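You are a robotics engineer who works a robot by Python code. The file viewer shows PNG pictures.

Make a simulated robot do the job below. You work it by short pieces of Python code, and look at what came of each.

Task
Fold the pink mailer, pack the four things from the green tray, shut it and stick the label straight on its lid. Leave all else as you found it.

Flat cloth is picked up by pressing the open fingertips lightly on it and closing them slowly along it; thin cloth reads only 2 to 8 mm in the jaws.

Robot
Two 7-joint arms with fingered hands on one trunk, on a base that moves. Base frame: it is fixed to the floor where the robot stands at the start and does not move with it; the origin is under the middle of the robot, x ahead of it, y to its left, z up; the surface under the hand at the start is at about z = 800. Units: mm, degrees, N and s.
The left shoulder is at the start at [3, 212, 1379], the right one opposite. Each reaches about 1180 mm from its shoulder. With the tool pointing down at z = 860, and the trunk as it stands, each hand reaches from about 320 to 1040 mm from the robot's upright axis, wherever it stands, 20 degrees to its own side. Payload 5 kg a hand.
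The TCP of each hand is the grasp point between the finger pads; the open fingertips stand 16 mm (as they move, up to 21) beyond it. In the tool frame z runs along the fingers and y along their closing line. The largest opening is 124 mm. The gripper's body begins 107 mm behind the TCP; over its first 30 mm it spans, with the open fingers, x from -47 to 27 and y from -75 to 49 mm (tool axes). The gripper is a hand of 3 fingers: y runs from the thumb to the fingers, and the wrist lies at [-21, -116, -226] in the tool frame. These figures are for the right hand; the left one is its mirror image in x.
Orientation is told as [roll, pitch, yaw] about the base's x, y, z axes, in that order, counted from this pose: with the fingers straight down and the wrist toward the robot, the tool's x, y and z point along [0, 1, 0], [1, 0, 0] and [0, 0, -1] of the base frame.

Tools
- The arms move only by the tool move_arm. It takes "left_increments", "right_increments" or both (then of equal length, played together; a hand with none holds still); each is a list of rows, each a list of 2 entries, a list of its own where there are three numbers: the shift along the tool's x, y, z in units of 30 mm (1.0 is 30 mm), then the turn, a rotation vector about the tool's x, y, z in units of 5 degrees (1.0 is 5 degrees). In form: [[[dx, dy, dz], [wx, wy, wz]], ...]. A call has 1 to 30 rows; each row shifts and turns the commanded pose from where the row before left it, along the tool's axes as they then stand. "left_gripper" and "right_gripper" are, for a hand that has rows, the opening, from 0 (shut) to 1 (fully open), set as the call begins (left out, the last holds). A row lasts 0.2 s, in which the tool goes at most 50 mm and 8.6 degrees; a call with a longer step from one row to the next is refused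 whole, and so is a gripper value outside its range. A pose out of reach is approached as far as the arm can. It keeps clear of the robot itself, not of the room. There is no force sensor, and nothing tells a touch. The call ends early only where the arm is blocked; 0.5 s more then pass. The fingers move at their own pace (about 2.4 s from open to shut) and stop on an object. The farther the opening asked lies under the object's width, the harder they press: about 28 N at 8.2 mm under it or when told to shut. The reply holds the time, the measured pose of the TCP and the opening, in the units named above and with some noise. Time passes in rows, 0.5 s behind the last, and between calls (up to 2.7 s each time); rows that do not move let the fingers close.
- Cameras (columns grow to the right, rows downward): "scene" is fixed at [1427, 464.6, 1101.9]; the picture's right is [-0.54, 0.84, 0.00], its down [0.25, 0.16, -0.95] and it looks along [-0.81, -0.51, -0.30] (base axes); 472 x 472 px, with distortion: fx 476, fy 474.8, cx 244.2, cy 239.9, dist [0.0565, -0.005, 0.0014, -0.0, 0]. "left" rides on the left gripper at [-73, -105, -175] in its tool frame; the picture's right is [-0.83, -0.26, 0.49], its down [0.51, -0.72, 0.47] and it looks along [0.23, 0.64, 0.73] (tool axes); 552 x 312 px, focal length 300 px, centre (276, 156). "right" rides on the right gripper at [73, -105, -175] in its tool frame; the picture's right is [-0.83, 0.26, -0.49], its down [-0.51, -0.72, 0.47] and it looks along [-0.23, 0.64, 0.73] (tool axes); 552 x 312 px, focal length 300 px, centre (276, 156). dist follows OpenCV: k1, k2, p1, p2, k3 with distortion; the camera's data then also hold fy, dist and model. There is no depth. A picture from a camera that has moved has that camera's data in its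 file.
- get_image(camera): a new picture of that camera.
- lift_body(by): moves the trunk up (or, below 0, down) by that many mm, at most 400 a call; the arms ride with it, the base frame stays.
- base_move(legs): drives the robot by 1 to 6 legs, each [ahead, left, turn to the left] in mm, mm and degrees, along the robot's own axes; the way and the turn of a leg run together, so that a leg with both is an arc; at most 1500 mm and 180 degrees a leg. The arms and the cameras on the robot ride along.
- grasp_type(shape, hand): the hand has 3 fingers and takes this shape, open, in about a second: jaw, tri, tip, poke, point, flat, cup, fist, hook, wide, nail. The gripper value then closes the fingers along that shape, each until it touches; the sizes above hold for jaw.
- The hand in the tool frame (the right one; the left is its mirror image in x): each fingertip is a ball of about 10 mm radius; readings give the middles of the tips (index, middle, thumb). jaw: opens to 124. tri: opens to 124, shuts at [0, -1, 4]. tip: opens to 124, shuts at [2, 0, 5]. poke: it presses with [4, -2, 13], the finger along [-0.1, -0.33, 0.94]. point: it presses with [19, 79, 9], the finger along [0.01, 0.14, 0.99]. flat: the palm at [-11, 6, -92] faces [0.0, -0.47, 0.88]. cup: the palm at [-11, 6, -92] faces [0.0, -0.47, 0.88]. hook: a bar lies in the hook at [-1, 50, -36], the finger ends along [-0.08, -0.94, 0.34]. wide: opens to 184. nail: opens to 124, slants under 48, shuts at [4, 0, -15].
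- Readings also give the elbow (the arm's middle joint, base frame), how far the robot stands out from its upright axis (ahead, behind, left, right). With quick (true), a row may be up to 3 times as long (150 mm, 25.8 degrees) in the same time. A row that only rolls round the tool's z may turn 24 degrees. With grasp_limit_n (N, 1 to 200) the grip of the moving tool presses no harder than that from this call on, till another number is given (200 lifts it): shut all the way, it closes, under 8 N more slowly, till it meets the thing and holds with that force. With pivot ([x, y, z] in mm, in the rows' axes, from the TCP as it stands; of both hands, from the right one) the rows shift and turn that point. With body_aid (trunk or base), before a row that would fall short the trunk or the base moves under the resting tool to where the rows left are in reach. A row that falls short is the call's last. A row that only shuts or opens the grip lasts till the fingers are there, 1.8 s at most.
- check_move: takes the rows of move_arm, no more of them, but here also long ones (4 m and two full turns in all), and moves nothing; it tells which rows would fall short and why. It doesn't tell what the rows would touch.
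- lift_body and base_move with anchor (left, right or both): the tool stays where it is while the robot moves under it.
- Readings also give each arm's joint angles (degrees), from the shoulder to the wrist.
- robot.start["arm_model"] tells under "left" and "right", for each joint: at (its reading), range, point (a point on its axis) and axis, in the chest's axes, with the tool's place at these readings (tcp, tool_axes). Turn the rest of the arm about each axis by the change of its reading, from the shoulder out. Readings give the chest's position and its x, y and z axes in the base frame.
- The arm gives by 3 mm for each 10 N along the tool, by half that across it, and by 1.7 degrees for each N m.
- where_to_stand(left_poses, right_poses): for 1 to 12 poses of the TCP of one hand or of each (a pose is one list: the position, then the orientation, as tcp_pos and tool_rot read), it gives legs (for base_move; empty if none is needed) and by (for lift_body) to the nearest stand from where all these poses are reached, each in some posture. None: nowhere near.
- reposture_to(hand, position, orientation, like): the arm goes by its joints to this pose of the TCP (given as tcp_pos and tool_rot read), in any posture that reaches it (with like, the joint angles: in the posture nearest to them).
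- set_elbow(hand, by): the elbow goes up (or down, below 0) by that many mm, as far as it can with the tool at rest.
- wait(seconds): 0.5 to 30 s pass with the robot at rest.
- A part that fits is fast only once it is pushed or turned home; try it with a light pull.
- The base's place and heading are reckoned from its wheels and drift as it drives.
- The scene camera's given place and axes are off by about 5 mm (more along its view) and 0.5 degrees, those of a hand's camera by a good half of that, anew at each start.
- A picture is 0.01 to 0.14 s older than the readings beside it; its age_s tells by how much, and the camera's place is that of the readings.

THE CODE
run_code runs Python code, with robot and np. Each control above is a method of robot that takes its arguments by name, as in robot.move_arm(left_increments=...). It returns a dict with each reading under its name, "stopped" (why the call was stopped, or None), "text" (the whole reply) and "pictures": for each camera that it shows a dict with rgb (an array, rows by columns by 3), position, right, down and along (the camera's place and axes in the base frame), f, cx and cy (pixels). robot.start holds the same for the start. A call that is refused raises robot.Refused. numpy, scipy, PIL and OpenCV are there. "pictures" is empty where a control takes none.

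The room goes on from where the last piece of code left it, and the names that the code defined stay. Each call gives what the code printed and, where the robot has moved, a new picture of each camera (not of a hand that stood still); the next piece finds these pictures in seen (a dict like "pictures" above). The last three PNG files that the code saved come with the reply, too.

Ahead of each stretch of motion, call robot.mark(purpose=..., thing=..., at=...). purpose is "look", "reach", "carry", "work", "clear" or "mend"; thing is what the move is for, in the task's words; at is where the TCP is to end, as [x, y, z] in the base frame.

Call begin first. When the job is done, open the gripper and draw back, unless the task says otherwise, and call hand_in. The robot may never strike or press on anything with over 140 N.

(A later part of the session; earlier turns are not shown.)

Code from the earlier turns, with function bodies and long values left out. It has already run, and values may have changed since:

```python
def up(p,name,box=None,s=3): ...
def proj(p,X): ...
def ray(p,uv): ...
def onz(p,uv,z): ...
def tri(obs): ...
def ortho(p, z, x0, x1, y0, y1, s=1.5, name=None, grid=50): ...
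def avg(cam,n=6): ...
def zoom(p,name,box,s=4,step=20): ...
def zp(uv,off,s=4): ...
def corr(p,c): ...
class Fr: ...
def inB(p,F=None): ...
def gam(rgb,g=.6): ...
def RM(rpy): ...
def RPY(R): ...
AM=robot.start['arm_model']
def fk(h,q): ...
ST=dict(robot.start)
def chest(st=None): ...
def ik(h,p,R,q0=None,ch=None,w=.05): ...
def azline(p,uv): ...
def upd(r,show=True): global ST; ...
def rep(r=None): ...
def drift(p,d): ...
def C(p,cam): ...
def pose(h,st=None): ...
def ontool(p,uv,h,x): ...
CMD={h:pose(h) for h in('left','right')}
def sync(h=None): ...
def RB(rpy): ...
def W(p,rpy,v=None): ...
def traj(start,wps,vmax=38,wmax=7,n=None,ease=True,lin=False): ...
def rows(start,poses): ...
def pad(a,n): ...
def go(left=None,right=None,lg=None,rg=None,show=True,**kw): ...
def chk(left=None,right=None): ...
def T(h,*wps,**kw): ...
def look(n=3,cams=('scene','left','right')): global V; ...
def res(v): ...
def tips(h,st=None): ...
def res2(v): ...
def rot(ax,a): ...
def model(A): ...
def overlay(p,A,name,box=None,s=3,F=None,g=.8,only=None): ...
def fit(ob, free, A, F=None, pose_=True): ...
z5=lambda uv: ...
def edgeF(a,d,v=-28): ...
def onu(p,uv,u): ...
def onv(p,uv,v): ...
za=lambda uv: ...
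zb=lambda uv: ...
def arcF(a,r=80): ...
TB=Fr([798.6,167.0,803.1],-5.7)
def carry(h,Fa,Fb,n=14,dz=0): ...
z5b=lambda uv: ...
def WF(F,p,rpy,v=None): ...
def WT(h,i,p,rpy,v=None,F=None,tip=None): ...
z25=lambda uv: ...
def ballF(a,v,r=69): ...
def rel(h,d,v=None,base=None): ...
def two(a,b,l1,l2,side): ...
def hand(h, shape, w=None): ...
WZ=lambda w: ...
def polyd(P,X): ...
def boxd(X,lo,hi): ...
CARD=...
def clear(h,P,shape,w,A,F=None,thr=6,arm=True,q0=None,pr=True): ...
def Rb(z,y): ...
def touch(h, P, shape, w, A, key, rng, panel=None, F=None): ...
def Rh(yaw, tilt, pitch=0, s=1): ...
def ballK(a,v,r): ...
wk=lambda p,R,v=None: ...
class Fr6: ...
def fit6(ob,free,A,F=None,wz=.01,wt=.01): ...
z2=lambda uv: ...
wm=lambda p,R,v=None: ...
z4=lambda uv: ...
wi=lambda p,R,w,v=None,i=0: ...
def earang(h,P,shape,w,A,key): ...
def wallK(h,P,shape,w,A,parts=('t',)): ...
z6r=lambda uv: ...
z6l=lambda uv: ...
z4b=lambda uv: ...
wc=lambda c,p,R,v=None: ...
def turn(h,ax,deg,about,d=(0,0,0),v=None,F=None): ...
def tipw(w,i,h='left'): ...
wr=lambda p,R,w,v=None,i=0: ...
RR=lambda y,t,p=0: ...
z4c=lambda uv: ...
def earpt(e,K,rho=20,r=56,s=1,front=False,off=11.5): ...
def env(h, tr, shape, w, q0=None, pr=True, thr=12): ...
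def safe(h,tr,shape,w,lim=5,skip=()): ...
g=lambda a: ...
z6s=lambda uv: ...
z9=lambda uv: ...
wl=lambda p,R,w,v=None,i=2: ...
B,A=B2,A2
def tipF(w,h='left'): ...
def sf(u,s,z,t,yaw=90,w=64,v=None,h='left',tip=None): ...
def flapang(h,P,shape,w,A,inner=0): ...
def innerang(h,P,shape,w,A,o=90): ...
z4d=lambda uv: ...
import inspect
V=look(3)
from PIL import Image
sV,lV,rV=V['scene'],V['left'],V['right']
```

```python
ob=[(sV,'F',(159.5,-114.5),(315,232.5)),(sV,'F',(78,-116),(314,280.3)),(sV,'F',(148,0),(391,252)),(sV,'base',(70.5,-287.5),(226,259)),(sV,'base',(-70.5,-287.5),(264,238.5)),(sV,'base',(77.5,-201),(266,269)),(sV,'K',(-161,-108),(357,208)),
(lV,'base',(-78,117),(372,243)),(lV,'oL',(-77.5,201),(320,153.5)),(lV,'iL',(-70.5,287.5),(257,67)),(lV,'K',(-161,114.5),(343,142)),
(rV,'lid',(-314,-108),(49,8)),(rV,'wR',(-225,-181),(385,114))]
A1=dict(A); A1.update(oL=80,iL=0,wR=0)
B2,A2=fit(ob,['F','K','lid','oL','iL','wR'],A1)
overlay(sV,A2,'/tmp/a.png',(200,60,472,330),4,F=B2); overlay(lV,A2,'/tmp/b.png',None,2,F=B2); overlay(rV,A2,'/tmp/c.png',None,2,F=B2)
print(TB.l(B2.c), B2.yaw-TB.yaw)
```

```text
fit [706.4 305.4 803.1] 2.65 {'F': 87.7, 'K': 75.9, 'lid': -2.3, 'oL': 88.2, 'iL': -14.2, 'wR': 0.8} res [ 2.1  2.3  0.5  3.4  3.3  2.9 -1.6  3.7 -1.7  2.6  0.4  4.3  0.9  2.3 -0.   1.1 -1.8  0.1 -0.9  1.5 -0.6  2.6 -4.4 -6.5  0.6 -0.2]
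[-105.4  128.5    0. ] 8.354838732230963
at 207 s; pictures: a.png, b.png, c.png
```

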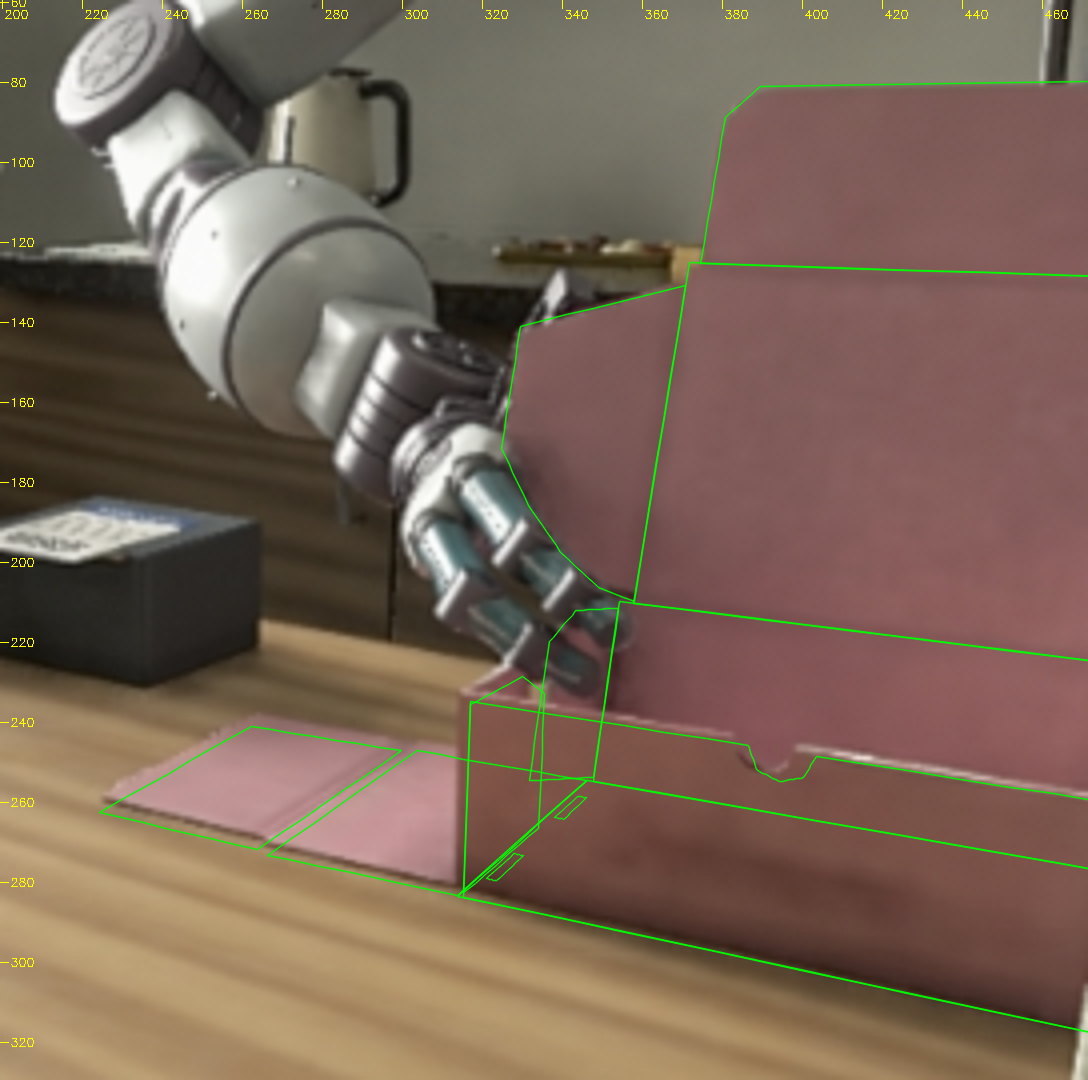

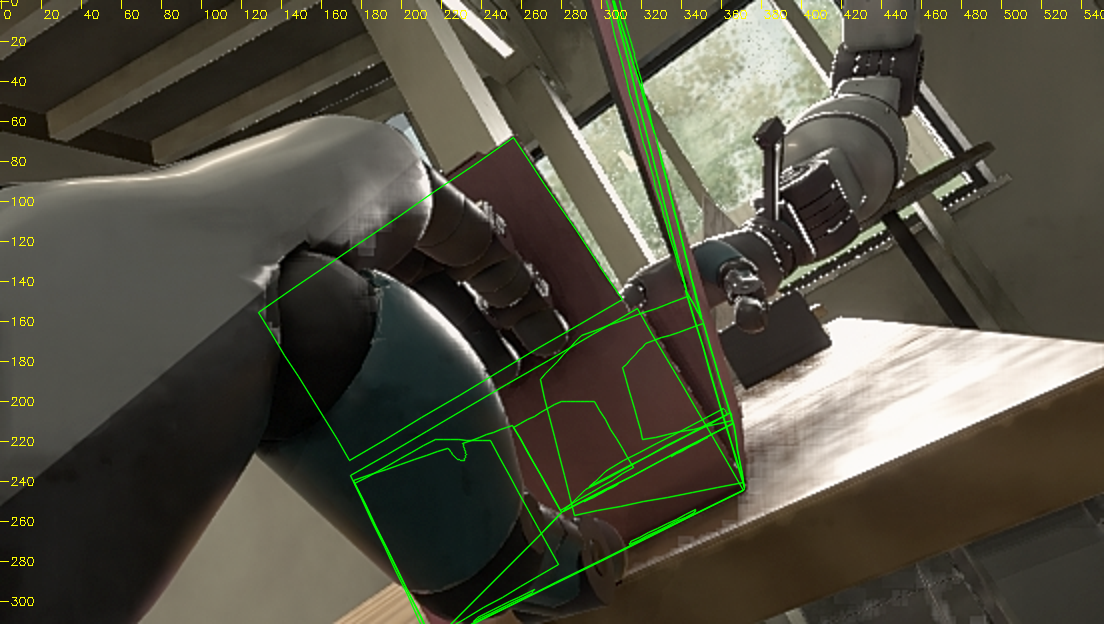

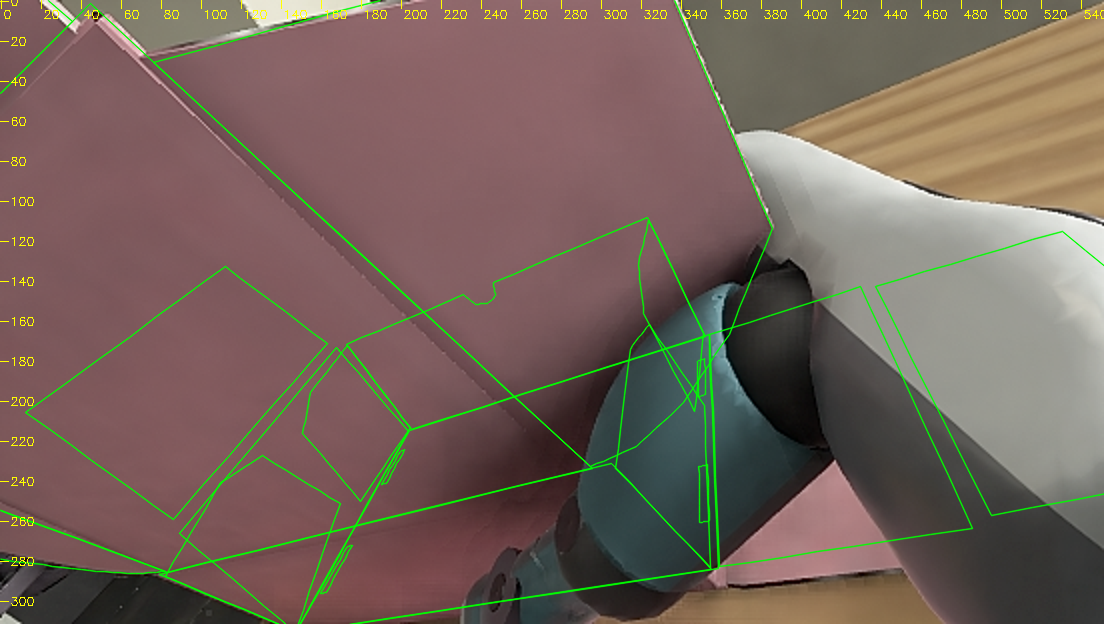

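```python
B3,A3=fit(ob[:7],['F','K'],A1); print(B.l(B3.c))
B4,A4=fit(ob[:11],['F','K','oL','iL'],A1); print(B.l(B4.c))
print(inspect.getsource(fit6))
B6,A6=fit6(ob,['F','K','lid','oL','iL','wR'],A1)
print(B.l(onz(lV,(372,243),803.1-1.3)))
print([B.l(onz(rV,uv,803.1)) for uv in[(362,293),(440,286)]])
zoom(rV,'/tmp/c.png',(300,200,480,312),6)
rep()
```

```text
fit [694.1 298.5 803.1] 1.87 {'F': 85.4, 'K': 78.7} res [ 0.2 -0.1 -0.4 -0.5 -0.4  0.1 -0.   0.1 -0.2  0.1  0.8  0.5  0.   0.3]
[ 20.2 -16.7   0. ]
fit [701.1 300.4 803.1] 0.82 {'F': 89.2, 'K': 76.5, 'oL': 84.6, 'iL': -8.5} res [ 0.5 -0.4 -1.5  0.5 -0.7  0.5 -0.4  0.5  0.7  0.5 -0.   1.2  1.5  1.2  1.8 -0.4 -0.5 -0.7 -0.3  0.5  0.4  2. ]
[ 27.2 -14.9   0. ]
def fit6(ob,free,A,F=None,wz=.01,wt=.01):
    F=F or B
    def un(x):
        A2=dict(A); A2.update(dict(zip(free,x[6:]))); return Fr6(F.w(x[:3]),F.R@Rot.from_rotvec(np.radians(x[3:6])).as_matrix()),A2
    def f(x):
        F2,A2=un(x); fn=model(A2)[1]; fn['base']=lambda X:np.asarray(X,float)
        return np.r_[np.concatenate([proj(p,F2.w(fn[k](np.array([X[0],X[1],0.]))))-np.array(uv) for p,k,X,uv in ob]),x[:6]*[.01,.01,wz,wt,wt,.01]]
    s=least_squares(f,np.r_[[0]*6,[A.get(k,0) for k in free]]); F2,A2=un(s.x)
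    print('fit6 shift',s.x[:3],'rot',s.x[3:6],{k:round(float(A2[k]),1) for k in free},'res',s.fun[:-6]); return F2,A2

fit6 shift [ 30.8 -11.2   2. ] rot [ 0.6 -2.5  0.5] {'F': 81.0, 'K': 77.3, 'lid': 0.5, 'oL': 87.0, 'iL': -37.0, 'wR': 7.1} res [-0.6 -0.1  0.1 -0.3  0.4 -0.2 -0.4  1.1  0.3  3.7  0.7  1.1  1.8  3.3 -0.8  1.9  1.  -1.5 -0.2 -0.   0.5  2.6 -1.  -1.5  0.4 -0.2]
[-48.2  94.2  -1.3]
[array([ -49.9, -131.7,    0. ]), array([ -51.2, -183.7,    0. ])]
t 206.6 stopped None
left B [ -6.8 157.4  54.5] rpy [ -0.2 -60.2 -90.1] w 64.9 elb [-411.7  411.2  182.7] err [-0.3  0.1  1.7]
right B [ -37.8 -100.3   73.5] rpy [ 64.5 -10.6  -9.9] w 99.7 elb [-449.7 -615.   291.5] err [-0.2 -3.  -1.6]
at 207 s; pictures: c.png
```

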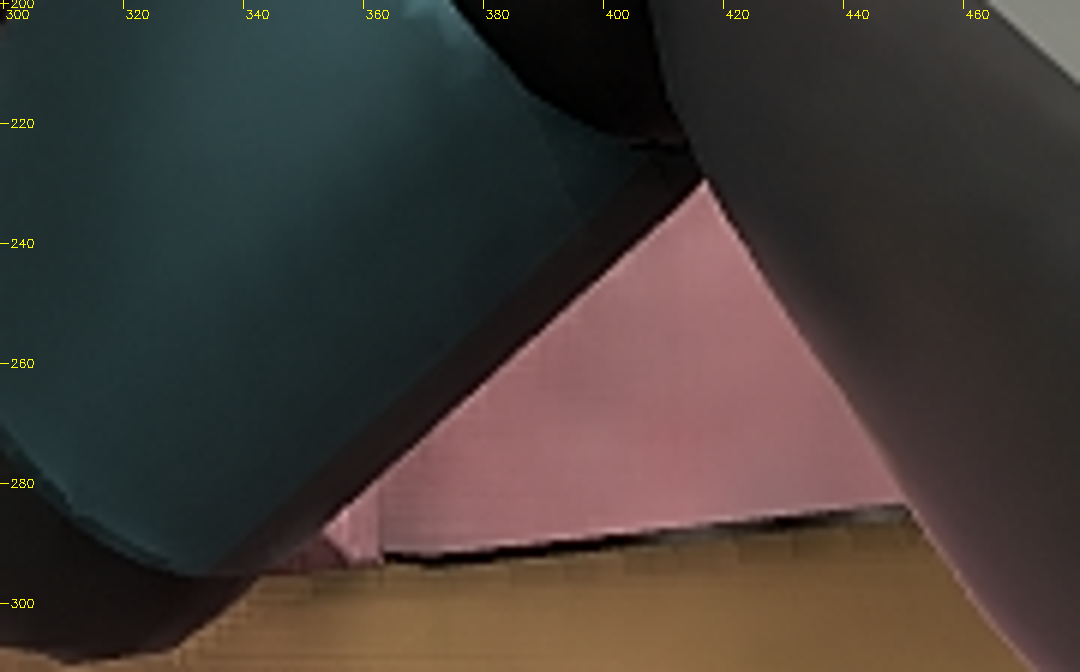

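```python
ob2=ob[:11]+[(rV,'base',(-78,-117.5),(362,291.5)),(rV,'base',(-77.5,-170),(440,285))][:1]
B,A=fit(ob2,['F','K','oL','iL'],A1); A.update(oL=79,iL=0,lid=-2,F=85)
rep(); print(TB.l(B.c),B.yaw-TB.yaw)
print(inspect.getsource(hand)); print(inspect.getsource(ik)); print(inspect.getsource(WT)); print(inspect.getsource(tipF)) 
def earP(K,n=42,h=52,lean=20,t=0,v=-115.5,out=0,vv=None):
    Q=rot((0,1,0),K-90)
    R=Q@RM([lean,-t,90]); p=np.array([-78,0,0])+Q@np.array([n,v,h])-R[:,2]*out
    return W(p,R,vv)
for K in (54,70,88):
    for lean in (10,20,30):
        P=earP(K,lean=lean); print(K,lean,'cam',np.round(B.l(P[0]+P[1]@[73,-105,-175])),end=' ')
        clear('right',P,'jaw',3,{**A,'K':K,'F':77},thr=10)
```

```text
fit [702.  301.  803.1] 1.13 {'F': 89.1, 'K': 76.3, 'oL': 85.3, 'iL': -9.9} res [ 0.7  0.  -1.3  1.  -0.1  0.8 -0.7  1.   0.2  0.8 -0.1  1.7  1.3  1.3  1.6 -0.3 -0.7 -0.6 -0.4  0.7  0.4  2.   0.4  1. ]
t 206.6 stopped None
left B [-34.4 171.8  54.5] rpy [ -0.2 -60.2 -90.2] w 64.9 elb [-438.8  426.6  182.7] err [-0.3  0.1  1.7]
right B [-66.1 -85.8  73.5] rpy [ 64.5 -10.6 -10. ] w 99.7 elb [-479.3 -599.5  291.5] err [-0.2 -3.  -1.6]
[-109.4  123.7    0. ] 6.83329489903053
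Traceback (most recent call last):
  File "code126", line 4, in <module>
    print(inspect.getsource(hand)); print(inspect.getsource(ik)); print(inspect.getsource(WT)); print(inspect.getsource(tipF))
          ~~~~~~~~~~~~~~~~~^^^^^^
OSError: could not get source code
at 207 s; pictures: none, as the robot has not moved
```

```python
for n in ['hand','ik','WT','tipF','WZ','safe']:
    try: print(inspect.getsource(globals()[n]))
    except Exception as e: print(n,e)
nm,c,r=hand('right','jaw',3)
for k in dict.fromkeys(nm):
    i=[j for j,x in enumerate(nm) if x==k]; print(k,np.round(c[i]).astype(int).tolist(),np.round(np.array(r)[i]).tolist())
def earP(K,n=42,h=52,lean=20,t=0,v=-115.5,out=0,vv=None):
    Q=rot((0,1,0),K-90)
    R=Q@RM([lean,-t,90]); p=np.array([-78,0,0])+Q@np.array([n,v,h])-R[:,2]*out
    return W(p,R,vv)
for K in (54,70,88):
    for lean in (10,20,30):
        P=earP(K,lean=lean); print(K,lean,'cam',np.round(B.l(P[0]+P[1]@[73,-105,-175])),end=' ')
        clear('right',P,'jaw',3,{**A,'K':K,'F':77},thr=10)
```

```text
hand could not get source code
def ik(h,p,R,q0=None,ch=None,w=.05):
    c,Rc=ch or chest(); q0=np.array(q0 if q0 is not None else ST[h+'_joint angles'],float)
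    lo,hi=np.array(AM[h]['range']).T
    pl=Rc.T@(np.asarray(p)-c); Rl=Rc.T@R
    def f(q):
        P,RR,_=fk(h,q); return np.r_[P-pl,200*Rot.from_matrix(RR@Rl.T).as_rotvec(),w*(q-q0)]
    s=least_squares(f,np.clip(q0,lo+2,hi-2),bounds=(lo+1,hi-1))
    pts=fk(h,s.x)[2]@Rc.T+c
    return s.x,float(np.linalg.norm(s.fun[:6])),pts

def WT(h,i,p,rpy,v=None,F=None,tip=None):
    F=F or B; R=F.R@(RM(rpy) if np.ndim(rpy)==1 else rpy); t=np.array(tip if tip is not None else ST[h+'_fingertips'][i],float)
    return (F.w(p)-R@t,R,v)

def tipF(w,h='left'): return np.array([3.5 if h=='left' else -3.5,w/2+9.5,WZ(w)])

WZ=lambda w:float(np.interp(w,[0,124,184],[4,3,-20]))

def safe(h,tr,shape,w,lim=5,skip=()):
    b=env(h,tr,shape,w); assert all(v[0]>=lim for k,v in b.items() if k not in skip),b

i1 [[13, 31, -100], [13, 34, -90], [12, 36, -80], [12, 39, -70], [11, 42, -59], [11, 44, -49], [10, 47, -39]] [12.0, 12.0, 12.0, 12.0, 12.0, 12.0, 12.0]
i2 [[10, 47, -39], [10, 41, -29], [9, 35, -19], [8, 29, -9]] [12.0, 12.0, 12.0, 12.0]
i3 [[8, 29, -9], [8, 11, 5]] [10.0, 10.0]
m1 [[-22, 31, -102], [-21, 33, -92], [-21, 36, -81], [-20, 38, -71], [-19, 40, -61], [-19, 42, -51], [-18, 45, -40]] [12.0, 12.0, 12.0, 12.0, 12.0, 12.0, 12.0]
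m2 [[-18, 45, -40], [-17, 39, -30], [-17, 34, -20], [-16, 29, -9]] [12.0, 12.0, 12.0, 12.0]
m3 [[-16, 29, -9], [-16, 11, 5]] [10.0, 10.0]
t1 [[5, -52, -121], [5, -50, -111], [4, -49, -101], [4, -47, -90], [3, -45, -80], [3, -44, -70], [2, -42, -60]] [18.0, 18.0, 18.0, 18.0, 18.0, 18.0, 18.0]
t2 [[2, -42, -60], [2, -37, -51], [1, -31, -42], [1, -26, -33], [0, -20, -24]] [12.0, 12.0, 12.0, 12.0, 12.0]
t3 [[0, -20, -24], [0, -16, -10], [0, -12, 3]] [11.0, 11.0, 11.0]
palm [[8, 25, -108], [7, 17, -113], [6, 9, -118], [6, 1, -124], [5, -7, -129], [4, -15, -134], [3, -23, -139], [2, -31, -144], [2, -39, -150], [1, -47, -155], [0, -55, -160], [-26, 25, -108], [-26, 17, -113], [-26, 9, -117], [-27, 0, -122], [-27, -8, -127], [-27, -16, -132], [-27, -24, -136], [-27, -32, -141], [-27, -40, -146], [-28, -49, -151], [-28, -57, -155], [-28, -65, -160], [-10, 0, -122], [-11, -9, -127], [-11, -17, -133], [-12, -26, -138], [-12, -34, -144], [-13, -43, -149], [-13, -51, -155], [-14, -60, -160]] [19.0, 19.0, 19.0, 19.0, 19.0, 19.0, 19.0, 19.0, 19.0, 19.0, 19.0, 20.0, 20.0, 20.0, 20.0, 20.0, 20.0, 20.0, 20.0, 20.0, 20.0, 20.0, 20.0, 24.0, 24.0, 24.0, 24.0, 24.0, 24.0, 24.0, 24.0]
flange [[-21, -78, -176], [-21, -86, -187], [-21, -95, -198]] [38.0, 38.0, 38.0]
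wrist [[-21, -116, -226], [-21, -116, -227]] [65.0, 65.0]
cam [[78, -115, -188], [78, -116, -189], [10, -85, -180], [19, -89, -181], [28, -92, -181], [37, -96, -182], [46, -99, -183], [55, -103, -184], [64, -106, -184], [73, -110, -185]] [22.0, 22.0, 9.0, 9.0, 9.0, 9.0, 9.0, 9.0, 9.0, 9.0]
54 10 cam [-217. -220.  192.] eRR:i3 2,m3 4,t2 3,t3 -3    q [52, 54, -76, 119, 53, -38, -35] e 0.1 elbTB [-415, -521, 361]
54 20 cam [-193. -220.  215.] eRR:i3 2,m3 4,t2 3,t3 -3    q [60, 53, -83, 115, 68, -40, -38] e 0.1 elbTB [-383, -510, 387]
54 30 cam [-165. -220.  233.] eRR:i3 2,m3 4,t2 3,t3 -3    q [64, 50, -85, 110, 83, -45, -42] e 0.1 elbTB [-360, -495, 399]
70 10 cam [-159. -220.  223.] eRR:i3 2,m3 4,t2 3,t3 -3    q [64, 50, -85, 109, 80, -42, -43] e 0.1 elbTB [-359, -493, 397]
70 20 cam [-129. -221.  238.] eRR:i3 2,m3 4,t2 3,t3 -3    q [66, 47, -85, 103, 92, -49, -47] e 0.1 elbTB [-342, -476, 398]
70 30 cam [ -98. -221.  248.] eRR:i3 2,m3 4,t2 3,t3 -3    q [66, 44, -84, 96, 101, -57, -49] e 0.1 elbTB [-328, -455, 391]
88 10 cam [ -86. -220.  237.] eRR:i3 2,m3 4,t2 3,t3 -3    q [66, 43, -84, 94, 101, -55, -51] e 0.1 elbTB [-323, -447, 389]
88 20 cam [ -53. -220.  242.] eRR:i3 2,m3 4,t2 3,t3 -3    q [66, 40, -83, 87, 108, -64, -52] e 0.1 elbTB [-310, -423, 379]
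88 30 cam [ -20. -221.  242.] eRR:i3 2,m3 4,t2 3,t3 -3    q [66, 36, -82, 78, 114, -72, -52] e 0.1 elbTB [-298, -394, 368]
at 207 s; pictures: none, as the robot has not moved
```

```python
print(AM['right']['range'])
th=B.l(tips('right')[2]); print(np.round(B.l(tips('right'))), np.round(B.l(tips('left'))))
p1=turn('right',(0,1,0),-14,th,d=(0,-4,2),v=14)
p2=(p1[0]+B.R@[0,-60,8],p1[1],25)
p3=(p1[0]+B.R@[12,-125,35],B.R@RM([50,-18,5]),30)
trR=T('right',p1,p2,p3)
for k,P in enumerate(trR):
    print(k,np.round(B.l(P[0])),end=' '); clear('right',P,'jaw',104,{**A,'K':76 if k<4 else 56,'F':78},thr=5,arm=False)
safe('right',trR,'jaw',104)
trL=T('left',sf(-18,52,94,64,v=12),sf(0,86,110,72,v=12))
for k,P in enumerate(trL): print(k,np.round(B.l(P[0])),flapang('left',P,'wide',64,A))
safe('left',trL,'wide',64)
```

```text
[[-66.0, 170.0], [-23.0, 147.0], [-147.0, 147.0], [2.0, 144.0], [-164.0, 164.0], [-115.0, 115.0], [-172.0, 172.0]]
[[  -8.  -88.   89.]
 [  -5.  -99.   69.]
 [-122.  -72.   61.]] [[-43. 146.  90.]
 [-19. 147.  89.]
 [-34. 190.  15.]]
0 [-68. -83.  79.] wR:palm -5    
1 [-70. -85.  87.] wR:palm -8    
2 [-71. -89.  91.] wR:palm -7    
3 [ -71. -109.   94.]     
4 [ -71. -137.   97.] K:t3 -3 | lid:t3 3 | eRR:t3 -2 | wR:t1 2,t2 -9,t3 -10 | printer:wrist -0    
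5 [ -70. -160.  102.] wR:t3 0 | printer:wrist 3    
6 [ -67. -181.  109.]     
7 [ -62. -202.  120.]     
8 [ -59. -212.  125.]     
right {'printer': (0, 'wrist', 4), 'label': (38, 'wrist', 5), 'card': (12, 'forearm', 8)} q [44, 70, -77, 113, 69, 9, 39]
Traceback (most recent call last):
  File "code128", line 9, in <module>
    safe('right',trR,'jaw',104)
    ~~~~^^^^^^^^^^^^^^^^^^^^^^^
  File "code101", line 19, in safe
    b=env(h,tr,shape,w); assert all(v[0]>=lim for k,v in b.items() if k not in skip),b
                                ~~~^^^^^^^^^^^^^^^^^^^^^^^^^^^^^^^^^^^^^^^^^^^^^^^^^
AssertionError: {'table': (44, 'wrist', 2), 'printer': (0, 'wrist', 4), 'label': (38, 'wrist', 5), 'card': (12, 'forearm', 8)}
at 207 s; pictures: none, as the robot has not moved
```

```python
p1=W((-69,-104,87),[63,-11,-9.5],14)
p2=W((-70,-150,96),[58,-12,-7],25)
p3=W((-58,-205,118),[46,-14,8],30)
trR=T('right',p1,p2,p3)
for k,P in enumerate(trR):
    print(k,np.round(B.l(P[0])),end=' '); clear('right',P,'jaw',104,{**A,'K':76 if k<3 else 62,'F':78},thr=5,arm=False)
env('right',trR,'jaw',104)
trL=T('left',sf(-18,52,94,64,v=12),sf(0,86,110,72,v=12))
for k,P in enumerate(trL): print(k,np.round(B.l(P[0])),flapang('left',P,'wide',64,A))
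safe('left',trL,'wide',64)
```

```text
0 [-67. -86.  78.] wR:palm -2    
1 [-69. -97.  84.]     
2 [ -69. -112.   89.]     
3 [ -70. -135.   93.] K:t3 4 | wR:t1 -5,t2 -9,t3 -7    
4 [ -70. -156.   98.] wR:t1 5,t2 -2,t3 -4    
5 [ -67. -176.  105.]     
6 [ -61. -196.  113.]     
7 [ -58. -205.  118.]     
right {'printer': (36, 'wrist', 3), 'card': (15, 'forearm', 7)} q [44, 69, -74, 113, 122, 0, -15]
0 [-31. 176.  54.] (75, 'm3', 95)
1 [-26. 184.  56.] (71, 'm3', 101)
2 [-21. 192.  59.] (67, 'm3', 109)
3 [-16. 200.  62.] (63, 'i3', 117)
4 [-11. 208.  65.] (60, 'i3', 126)
5 [ -6. 216.  69.] (58, 'i3', 135)
6 [ -3. 220.  72.] (57, 'i3', 140)
left {} q [28, 28, -12, 52, 138, -101, -104]
at 207 s; pictures: none, as the robot has not moved
```

```python
print([np.round(c).tolist() for c in CARD])
print(env('right',[CMD['right']],'jaw',104))
for p3_ in [W((-50,-195,125),[42,-14,12],30),W((-40,-195,135),[36,-12,18],30),W((-45,-190,135),[35,-16,10],30),W((-45,-195,130),[45,-8,0],30)]:
    tr=T('right',p1,p2,p3_); env('right',tr,'jaw',104); clear('right',tr[-1],'jaw',104,{**A,'K':56,'F':78},thr=15,arm=False)
```

```text
[[[-90.0, -412.0, 0.0], [-245.0, -412.0, 265.0], [-250.0, -850.0, 265.0], [-95.0, -850.0, 0.0]], [[-400.0, -412.0, 0.0], [-245.0, -412.0, 265.0], [-250.0, -850.0, 265.0], [-405.0, -850.0, 0.0]], [[-90.0, -412.0, 0.0], [-245.0, -412.0, 265.0], [-400.0, -412.0, 0.0]]]
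right {} q [28, 54, -68, 112, 120, 19, -8]
{'table': (69, 'wrist', 0), 'printer': (41, 'wrist', 0), 'label': (71, 'wrist', 0), 'card': (71, 'forearm', 0)}
right {'printer': (36, 'wrist', 2), 'card': (19, 'forearm', 7)} q [62, 68, -93, 113, 131, 2, -21]
    
right {'printer': (36, 'wrist', 2), 'card': (27, 'forearm', 6)} q [86, 66, -116, 113, 139, 2, -27]
    
right {'printer': (36, 'wrist', 3)} q [75, 68, -107, 118, 157, 14, -48]
    
right {'printer': (37, 'wrist', 2)} q [70, 68, -103, 117, 159, 14, -38]
at 207 s; pictures: none, as the robot has not moved
```

```python
p3=W((-45,-190,135),[35,-16,10],30)
trR=T('right',p1,p2,p3); safe('right',trR,'jaw',104,lim=20)
robot.mark(purpose='mend',thing="pink mailer: take a new hold on its right rear ear",at=trR[-1][0].tolist())
trR=[CMD['right'][:2]]*2+trR
go(trL,trR)
V=look(3); sV,lV,rV=V['scene'],V['left'],V['right']
print(ST['right_joint angles'],TB.l(ST['right_elbow']))
```

```text
right {'printer': (36, 'wrist', 3)} q [75, 68, -107, 118, 157, 14, -48]
t 210.0 stopped None
left B [ -4.7 219.7  71.8] rpy [ -0.9 -72.  -89.1] w 63.8 elb [-391.5  404.2  190.4] err [-1.2  0.1  0.2]
right B [ -44.6 -191.3  134.3] rpy [ 35.1 -15.9  10. ] w 105.2 elb [-415.1 -665.3  487.3] err [ 0.4 -1.3 -0.7]
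[74.1, 68.0, -106.2, 118.0, 156.3, 13.7, -48.0] [-442.4 -586.2  487.3]
at 210 s; pictures: scene, right, left
```

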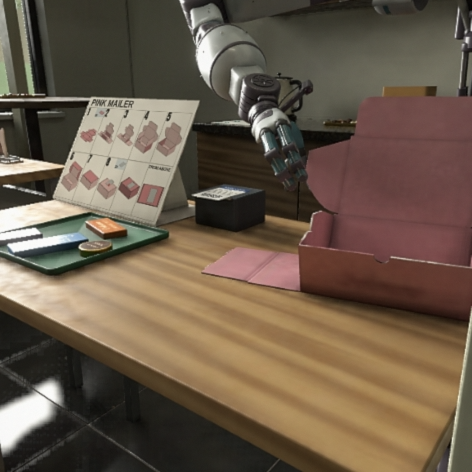

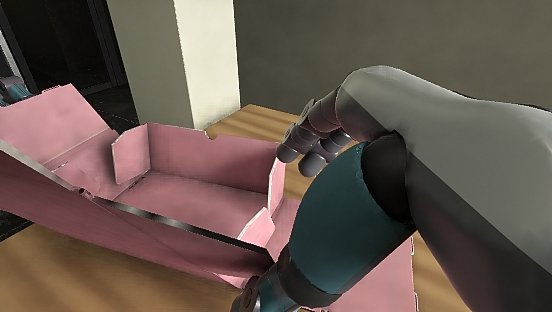

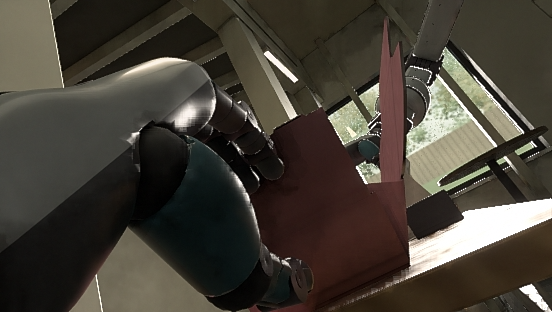

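```python
A.update(K=58,F=78,oL=57,eRR=88,eRF=90,lid=-6)
overlay(sV,A,'/tmp/a.png',(190,80,472,330),4); overlay(rV,A,'/tmp/b.png',(0,60,430,312),3); zoom(rV,'/tmp/c.png',(0,60,330,312),4)
```

```text
at 210 s; pictures: a.png, b.png, c.png
```

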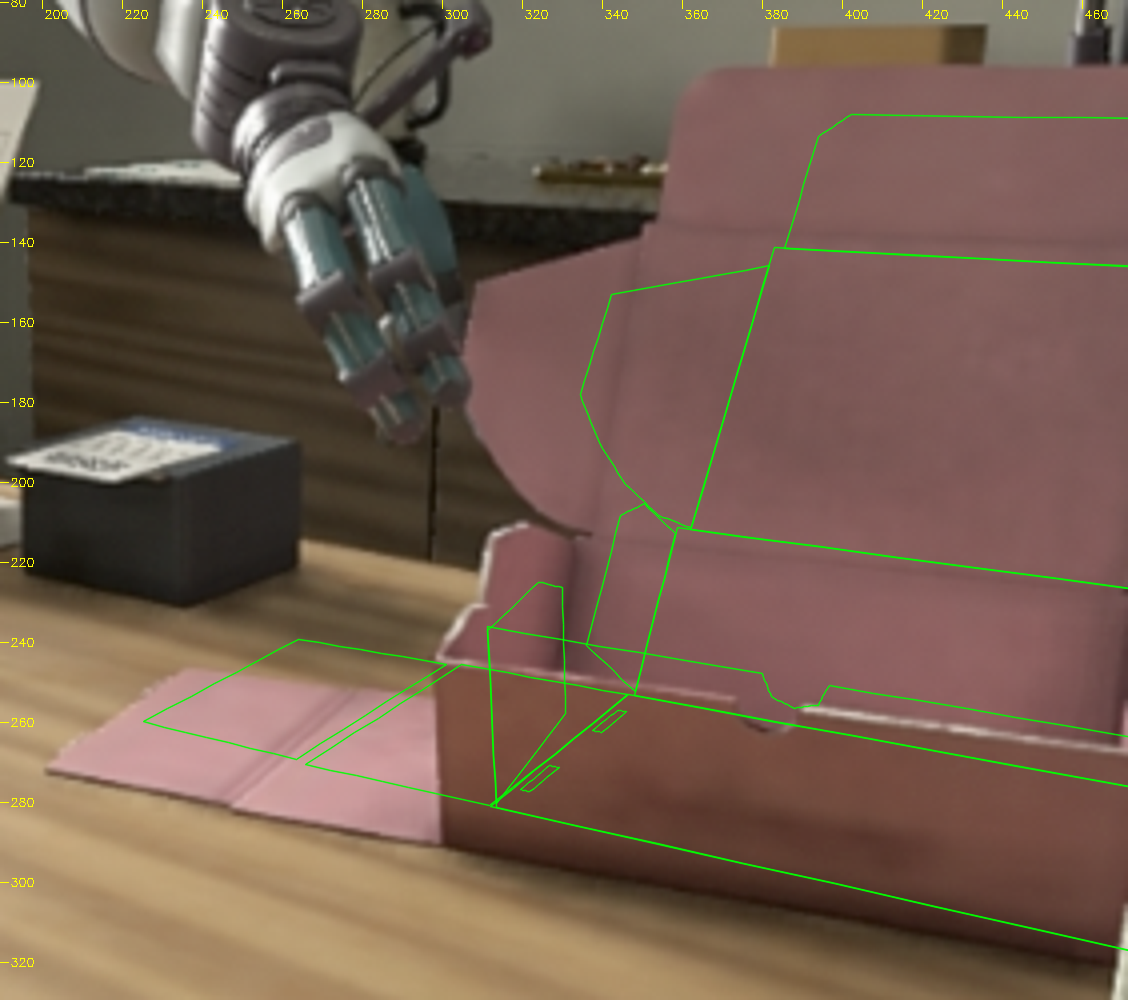

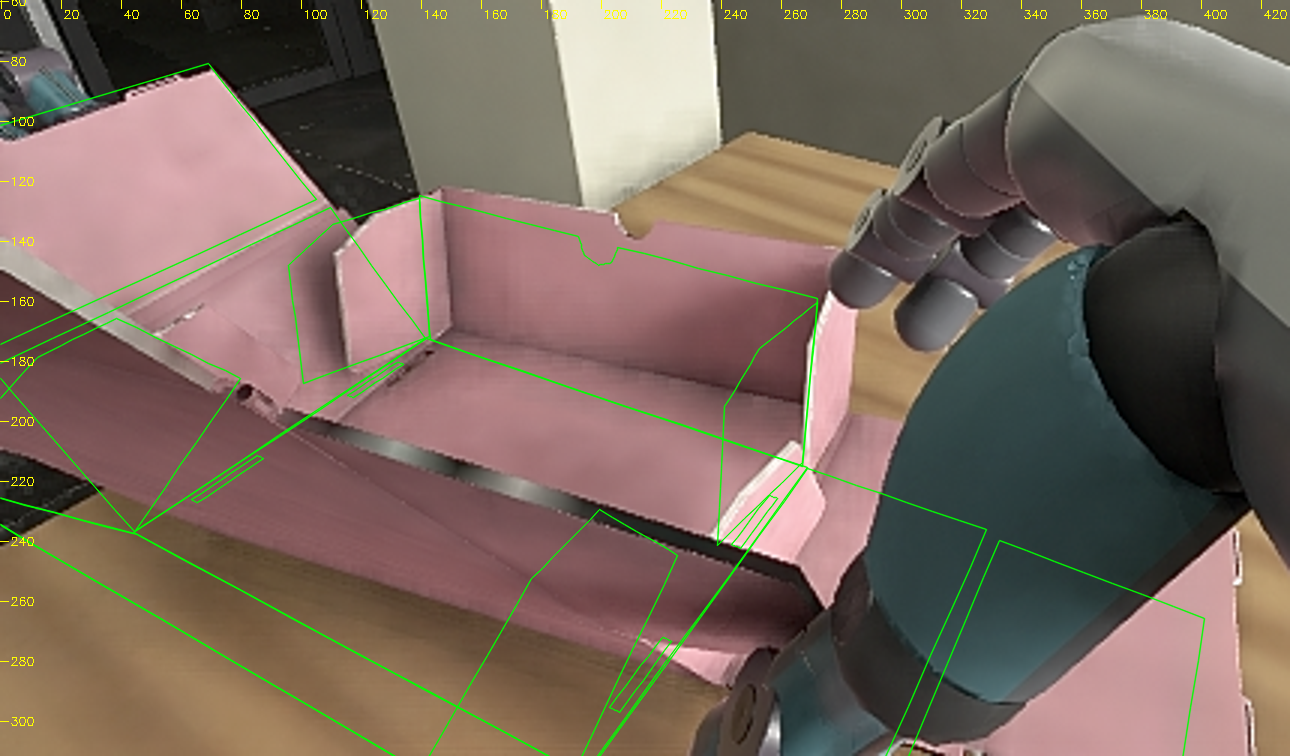

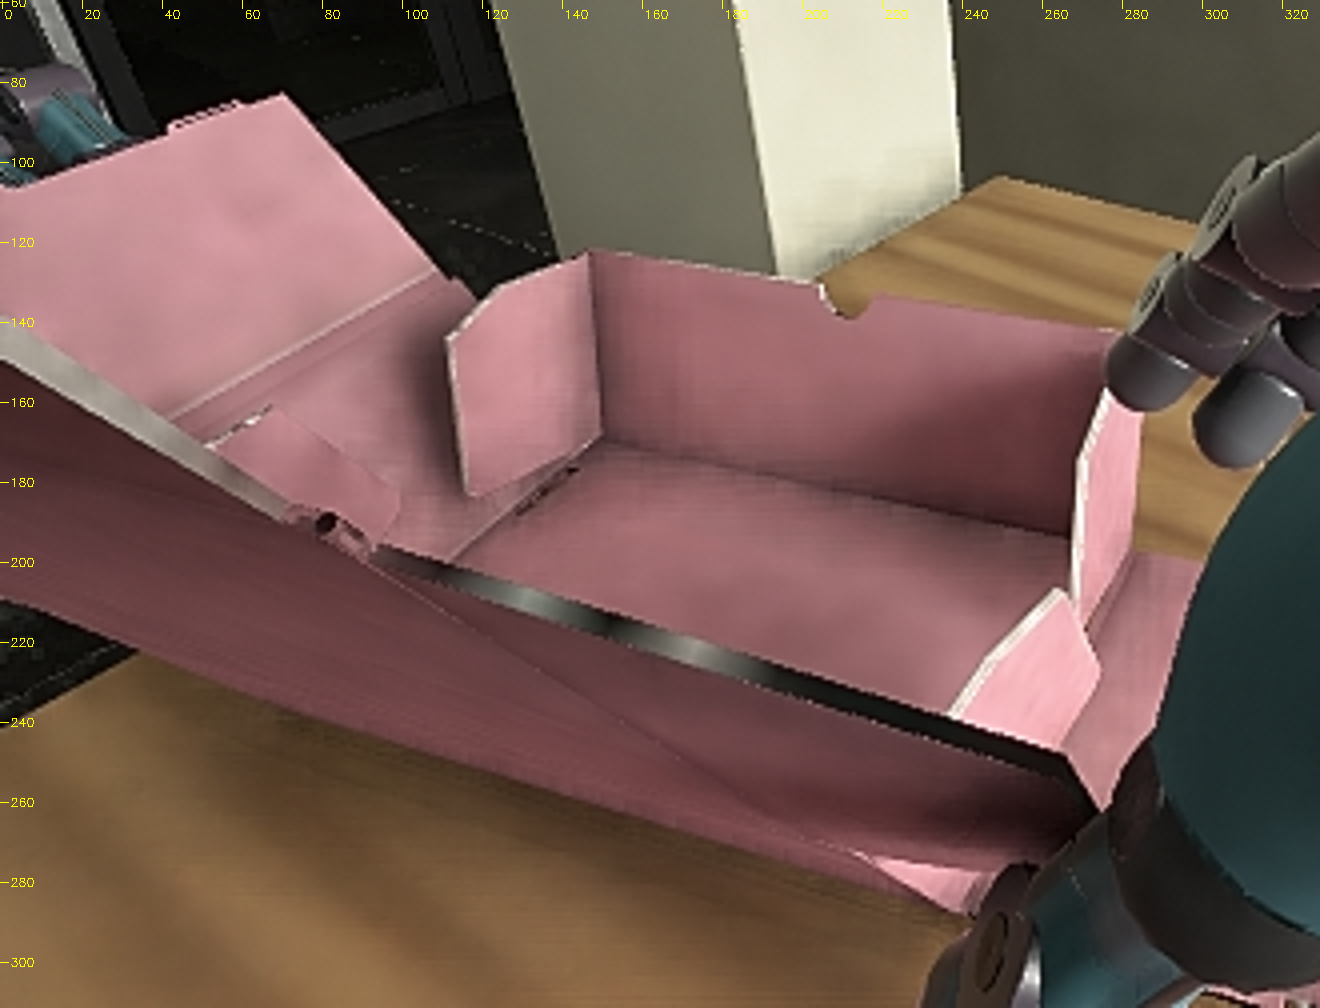

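```python
ob=[(sV,'F',(159.5,-114.5),(299,243.7)),(sV,'F',(78,-116),(300,290)),(sV,'F',(148,0),(381,262)),(sV,'base',(70.5,-287.5),(201,272)),(sV,'base',(-70.5,-287.5),(235.5,246.5)),(sV,'base',(77.5,-201),(249,281.5)),(sV,'K',(-161,-108),(337,213)),(sV,'lid',(-314,-108),(350.5,135)),(sV,'wR',(-282,-181),(308,150)),
(sV,'eRR',(-155,-163),(321,210.5)),(sV,'eRR',(-141,-186.5),(311.5,213)),
(rV,'F',(159.5,114.5),(147,122)),(rV,'F',(148,0),(211,138.5)),(rV,'base',(78,114.5),(150,169)),(rV,'base',(77.5,-117.5),(284,197.5)),(rV,'iL',(70.5,287.5),(70.5,83)),(rV,'oL',(77.5,201),(113.5,129)),(rV,'eLF',(141,186.5),(112,144)),(rV,'eLF',(81,186.5),(116.5,183)),(rV,'eRR',(-141,-186.5),(265,207)),(rV,'eRR',(-81,-186.5),(274.5,226)),(rV,'eRF',(141,-186.5),(269.5,175)),(rV,'eRF',(81,-186.5),(269,217)),(rV,'eLR',(-141,186.5),(67,160.5)),(rV,'eLR',(-81,186.5),(99.5,183))]
B,A=fit(ob,['F','K','lid','oL','iL','wR','eRR','eLF','eRF','eLR'],A)
overlay(sV,A,'/tmp/a.png',(190,80,472,330),4); overlay(rV,A,'/tmp/b.png',(0,60,430,312),3); overlay(lV,A,'/tmp/c.png',None,2); rep(); print(TB.l(B.c),B.yaw-TB.yaw)
print(np.round(B.l(tips('right'))), np.round(B.l(tips('left'))))
```

```text
fit [732.9 288.  803.1] 9.23 {'F': 77.4, 'K': 62.1, 'lid': -0.4, 'oL': 53.3, 'iL': 4.1, 'wR': 0.5, 'eRR': 74.1, 'eLF': 89.2, 'eRF': 88.5, 'eLR': 88.7} res [-0.4  1.1 -0.7  1.2  0.3  1.2  0.2  0.5  0.9  0.9 -1.5  0.7  0.2  1.4  0.4 -0.2  1.5 -0.8 -0.4 -0.5  1.3  1.2 -0.1 -0.7  1.1  0.3  0.9  0.1  0.1 -1.3 -0.1
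 -0.1 -0.1 -0.1 -0.5  0.8  0.1  1.2  0.3 -0.2  0.1  0.6  1.1 -0.9 -1.2  1.3 -0.2  1.2 -0.2  0.9]
t 210.0 stopped None
left B [ -2.1 236.   71.8] rpy [ -0.9 -72.  -97.2] w 63.8 elb [-359.1  473.1  190.4] err [-1.2  0.3  0.2]
right B [ -99.6 -165.3  134.3] rpy [ 35.1 -15.9   1.9] w 105.2 elb [-533.1 -582.4  487.3] err [ 0.2 -1.3 -0.7]
[-77.3 113.9   0. ] 14.9340480114818
[[ -40. -154.  151.]
 [ -37. -173.  139.]
 [-159. -165.  114.]] [[-12. 220. 110.]
 [ 11. 217. 110.]
 [ -1. 246.  30.]]
at 210 s; pictures: a.png, b.png, c.png
```

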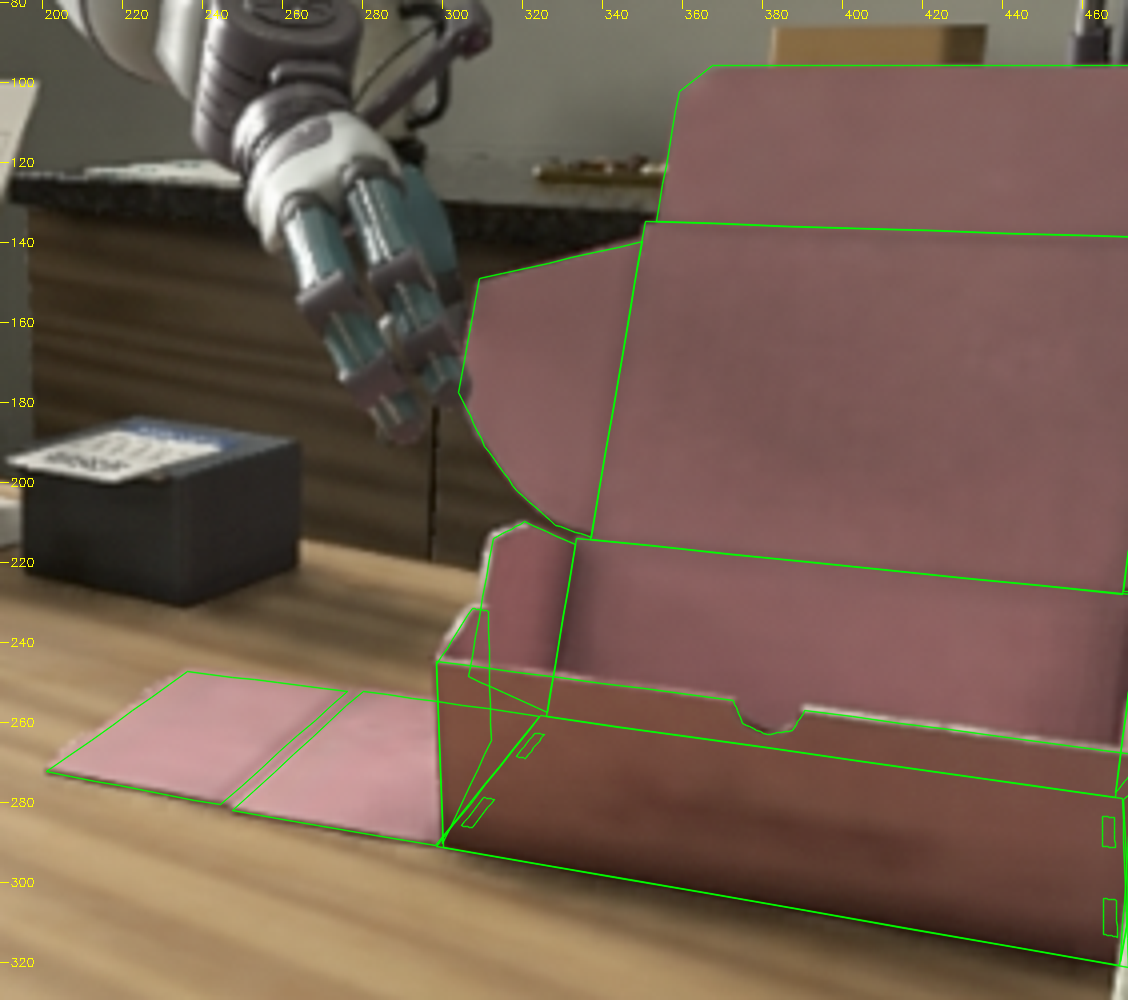

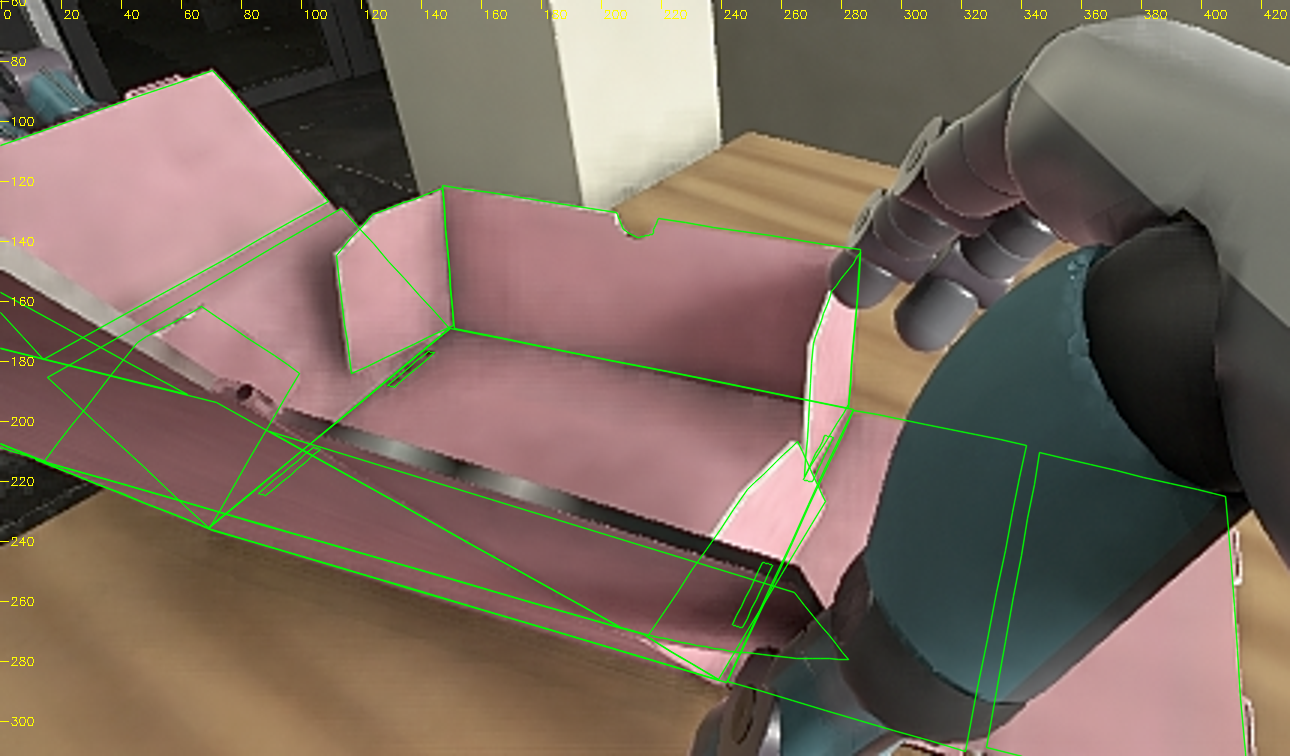

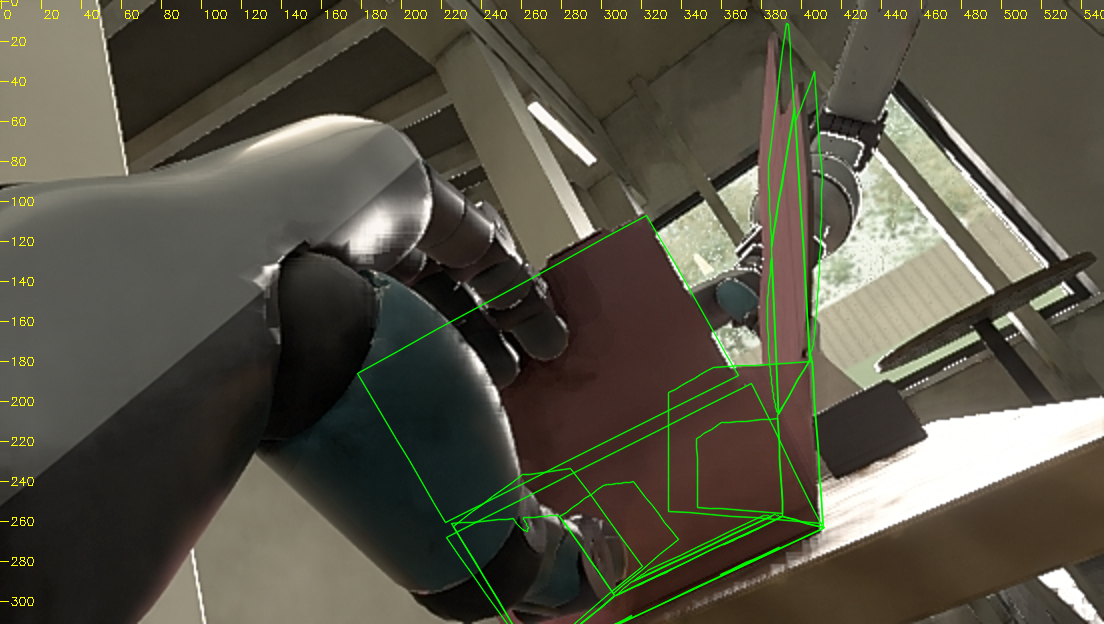

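```python
q1=W((-112,-198,137),[32,-15,12],22)
q2=W((-112,-186,148),[14,-10,48],30)
q3=earP(55,lean=15,v=-123,out=62,vv=25)
trR=T('right',q1,q2,q3)
for k,P in enumerate(trR):
    print(k,np.round(B.l(P[0])),end=' '); clear('right',P,'jaw',max(60,104-10*k),{**A,'K':54,'lid':-3},thr=10,arm=False)
env('right',trR,'jaw',80); chk(None,trR)
```

```text
0 [-104. -177.  136.] wR:t2 6,t3 -11    
1 [-112. -197.  137.]     
2 [-112. -198.  138.]     
3 [-113. -196.  141.]     
4 [-113. -194.  144.]     
5 [-113. -191.  146.]     
6 [-112. -188.  148.]     
7 [-112. -185.  148.]     
8 [-111. -181.  147.]     
9 [-109. -175.  146.]     
10 [-108. -168.  144.]     
11 [-105. -159.  141.]     
12 [-103. -150.  137.]     
13 [-100. -140.  133.]     
14 [ -96. -129.  128.]     
15 [ -95. -123.  125.]     
right {'card': (30, 'forearm', 1)} q [111, 44, -141, 114, 115, -9, -68]
every row is in reach
right fingertips at the last pose, as now bent (base frame): [[643.0, 209.0, 920.0], [665.0, 212.0, 928.0], [670.0, 87.0, 923.0]]
at 210 s; pictures: scene
```

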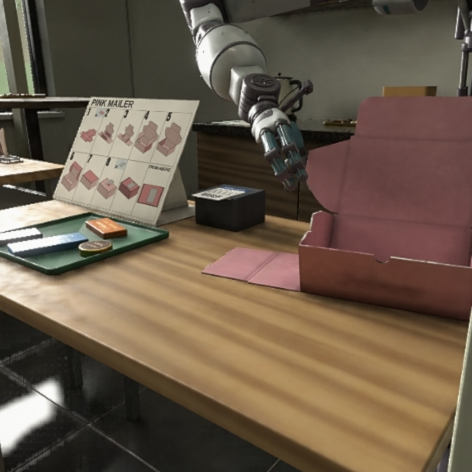

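```python
for k,P in enumerate(trR[1:]):
    clear('right',P,'jaw',104,{**A,'K':54,'lid':-3},thr=8,arm=False)
robot.mark(purpose='reach',thing="pink mailer: its right rear ear",at=trR[-1][0].tolist())
go(None,trR)
V=look(3); sV,lV,rV=V['scene'],V['left'],V['right']
print(ST['right_joint angles'],TB.l(ST['right_elbow']))
A.update(K=55)
overlay(sV,A,'/tmp/a.png',(190,80,472,330),4); overlay(rV,A,'/tmp/b.png',None,2.5)
```

```text
t 213.7 stopped None
left B [ -2.7 235.3  72.4] rpy [ -1.  -72.  -97.1] w 63.8 elb [-361.7  474.6  188.6] err [-1.8 -0.4  0.8]
right B [ -94.1 -125.1  122.9] rpy [-20.1  -0.1  90.2] w 105.1 elb [-395.3 -536.3  571.3] err [ 0.5 -2.1 -2. ]
[99.0, 51.7, -124.6, 113.8, 97.9, -19.8, -58.6] [-321.1 -506.2  571.3]
at 214 s; pictures: scene, right, a.png, b.png
```

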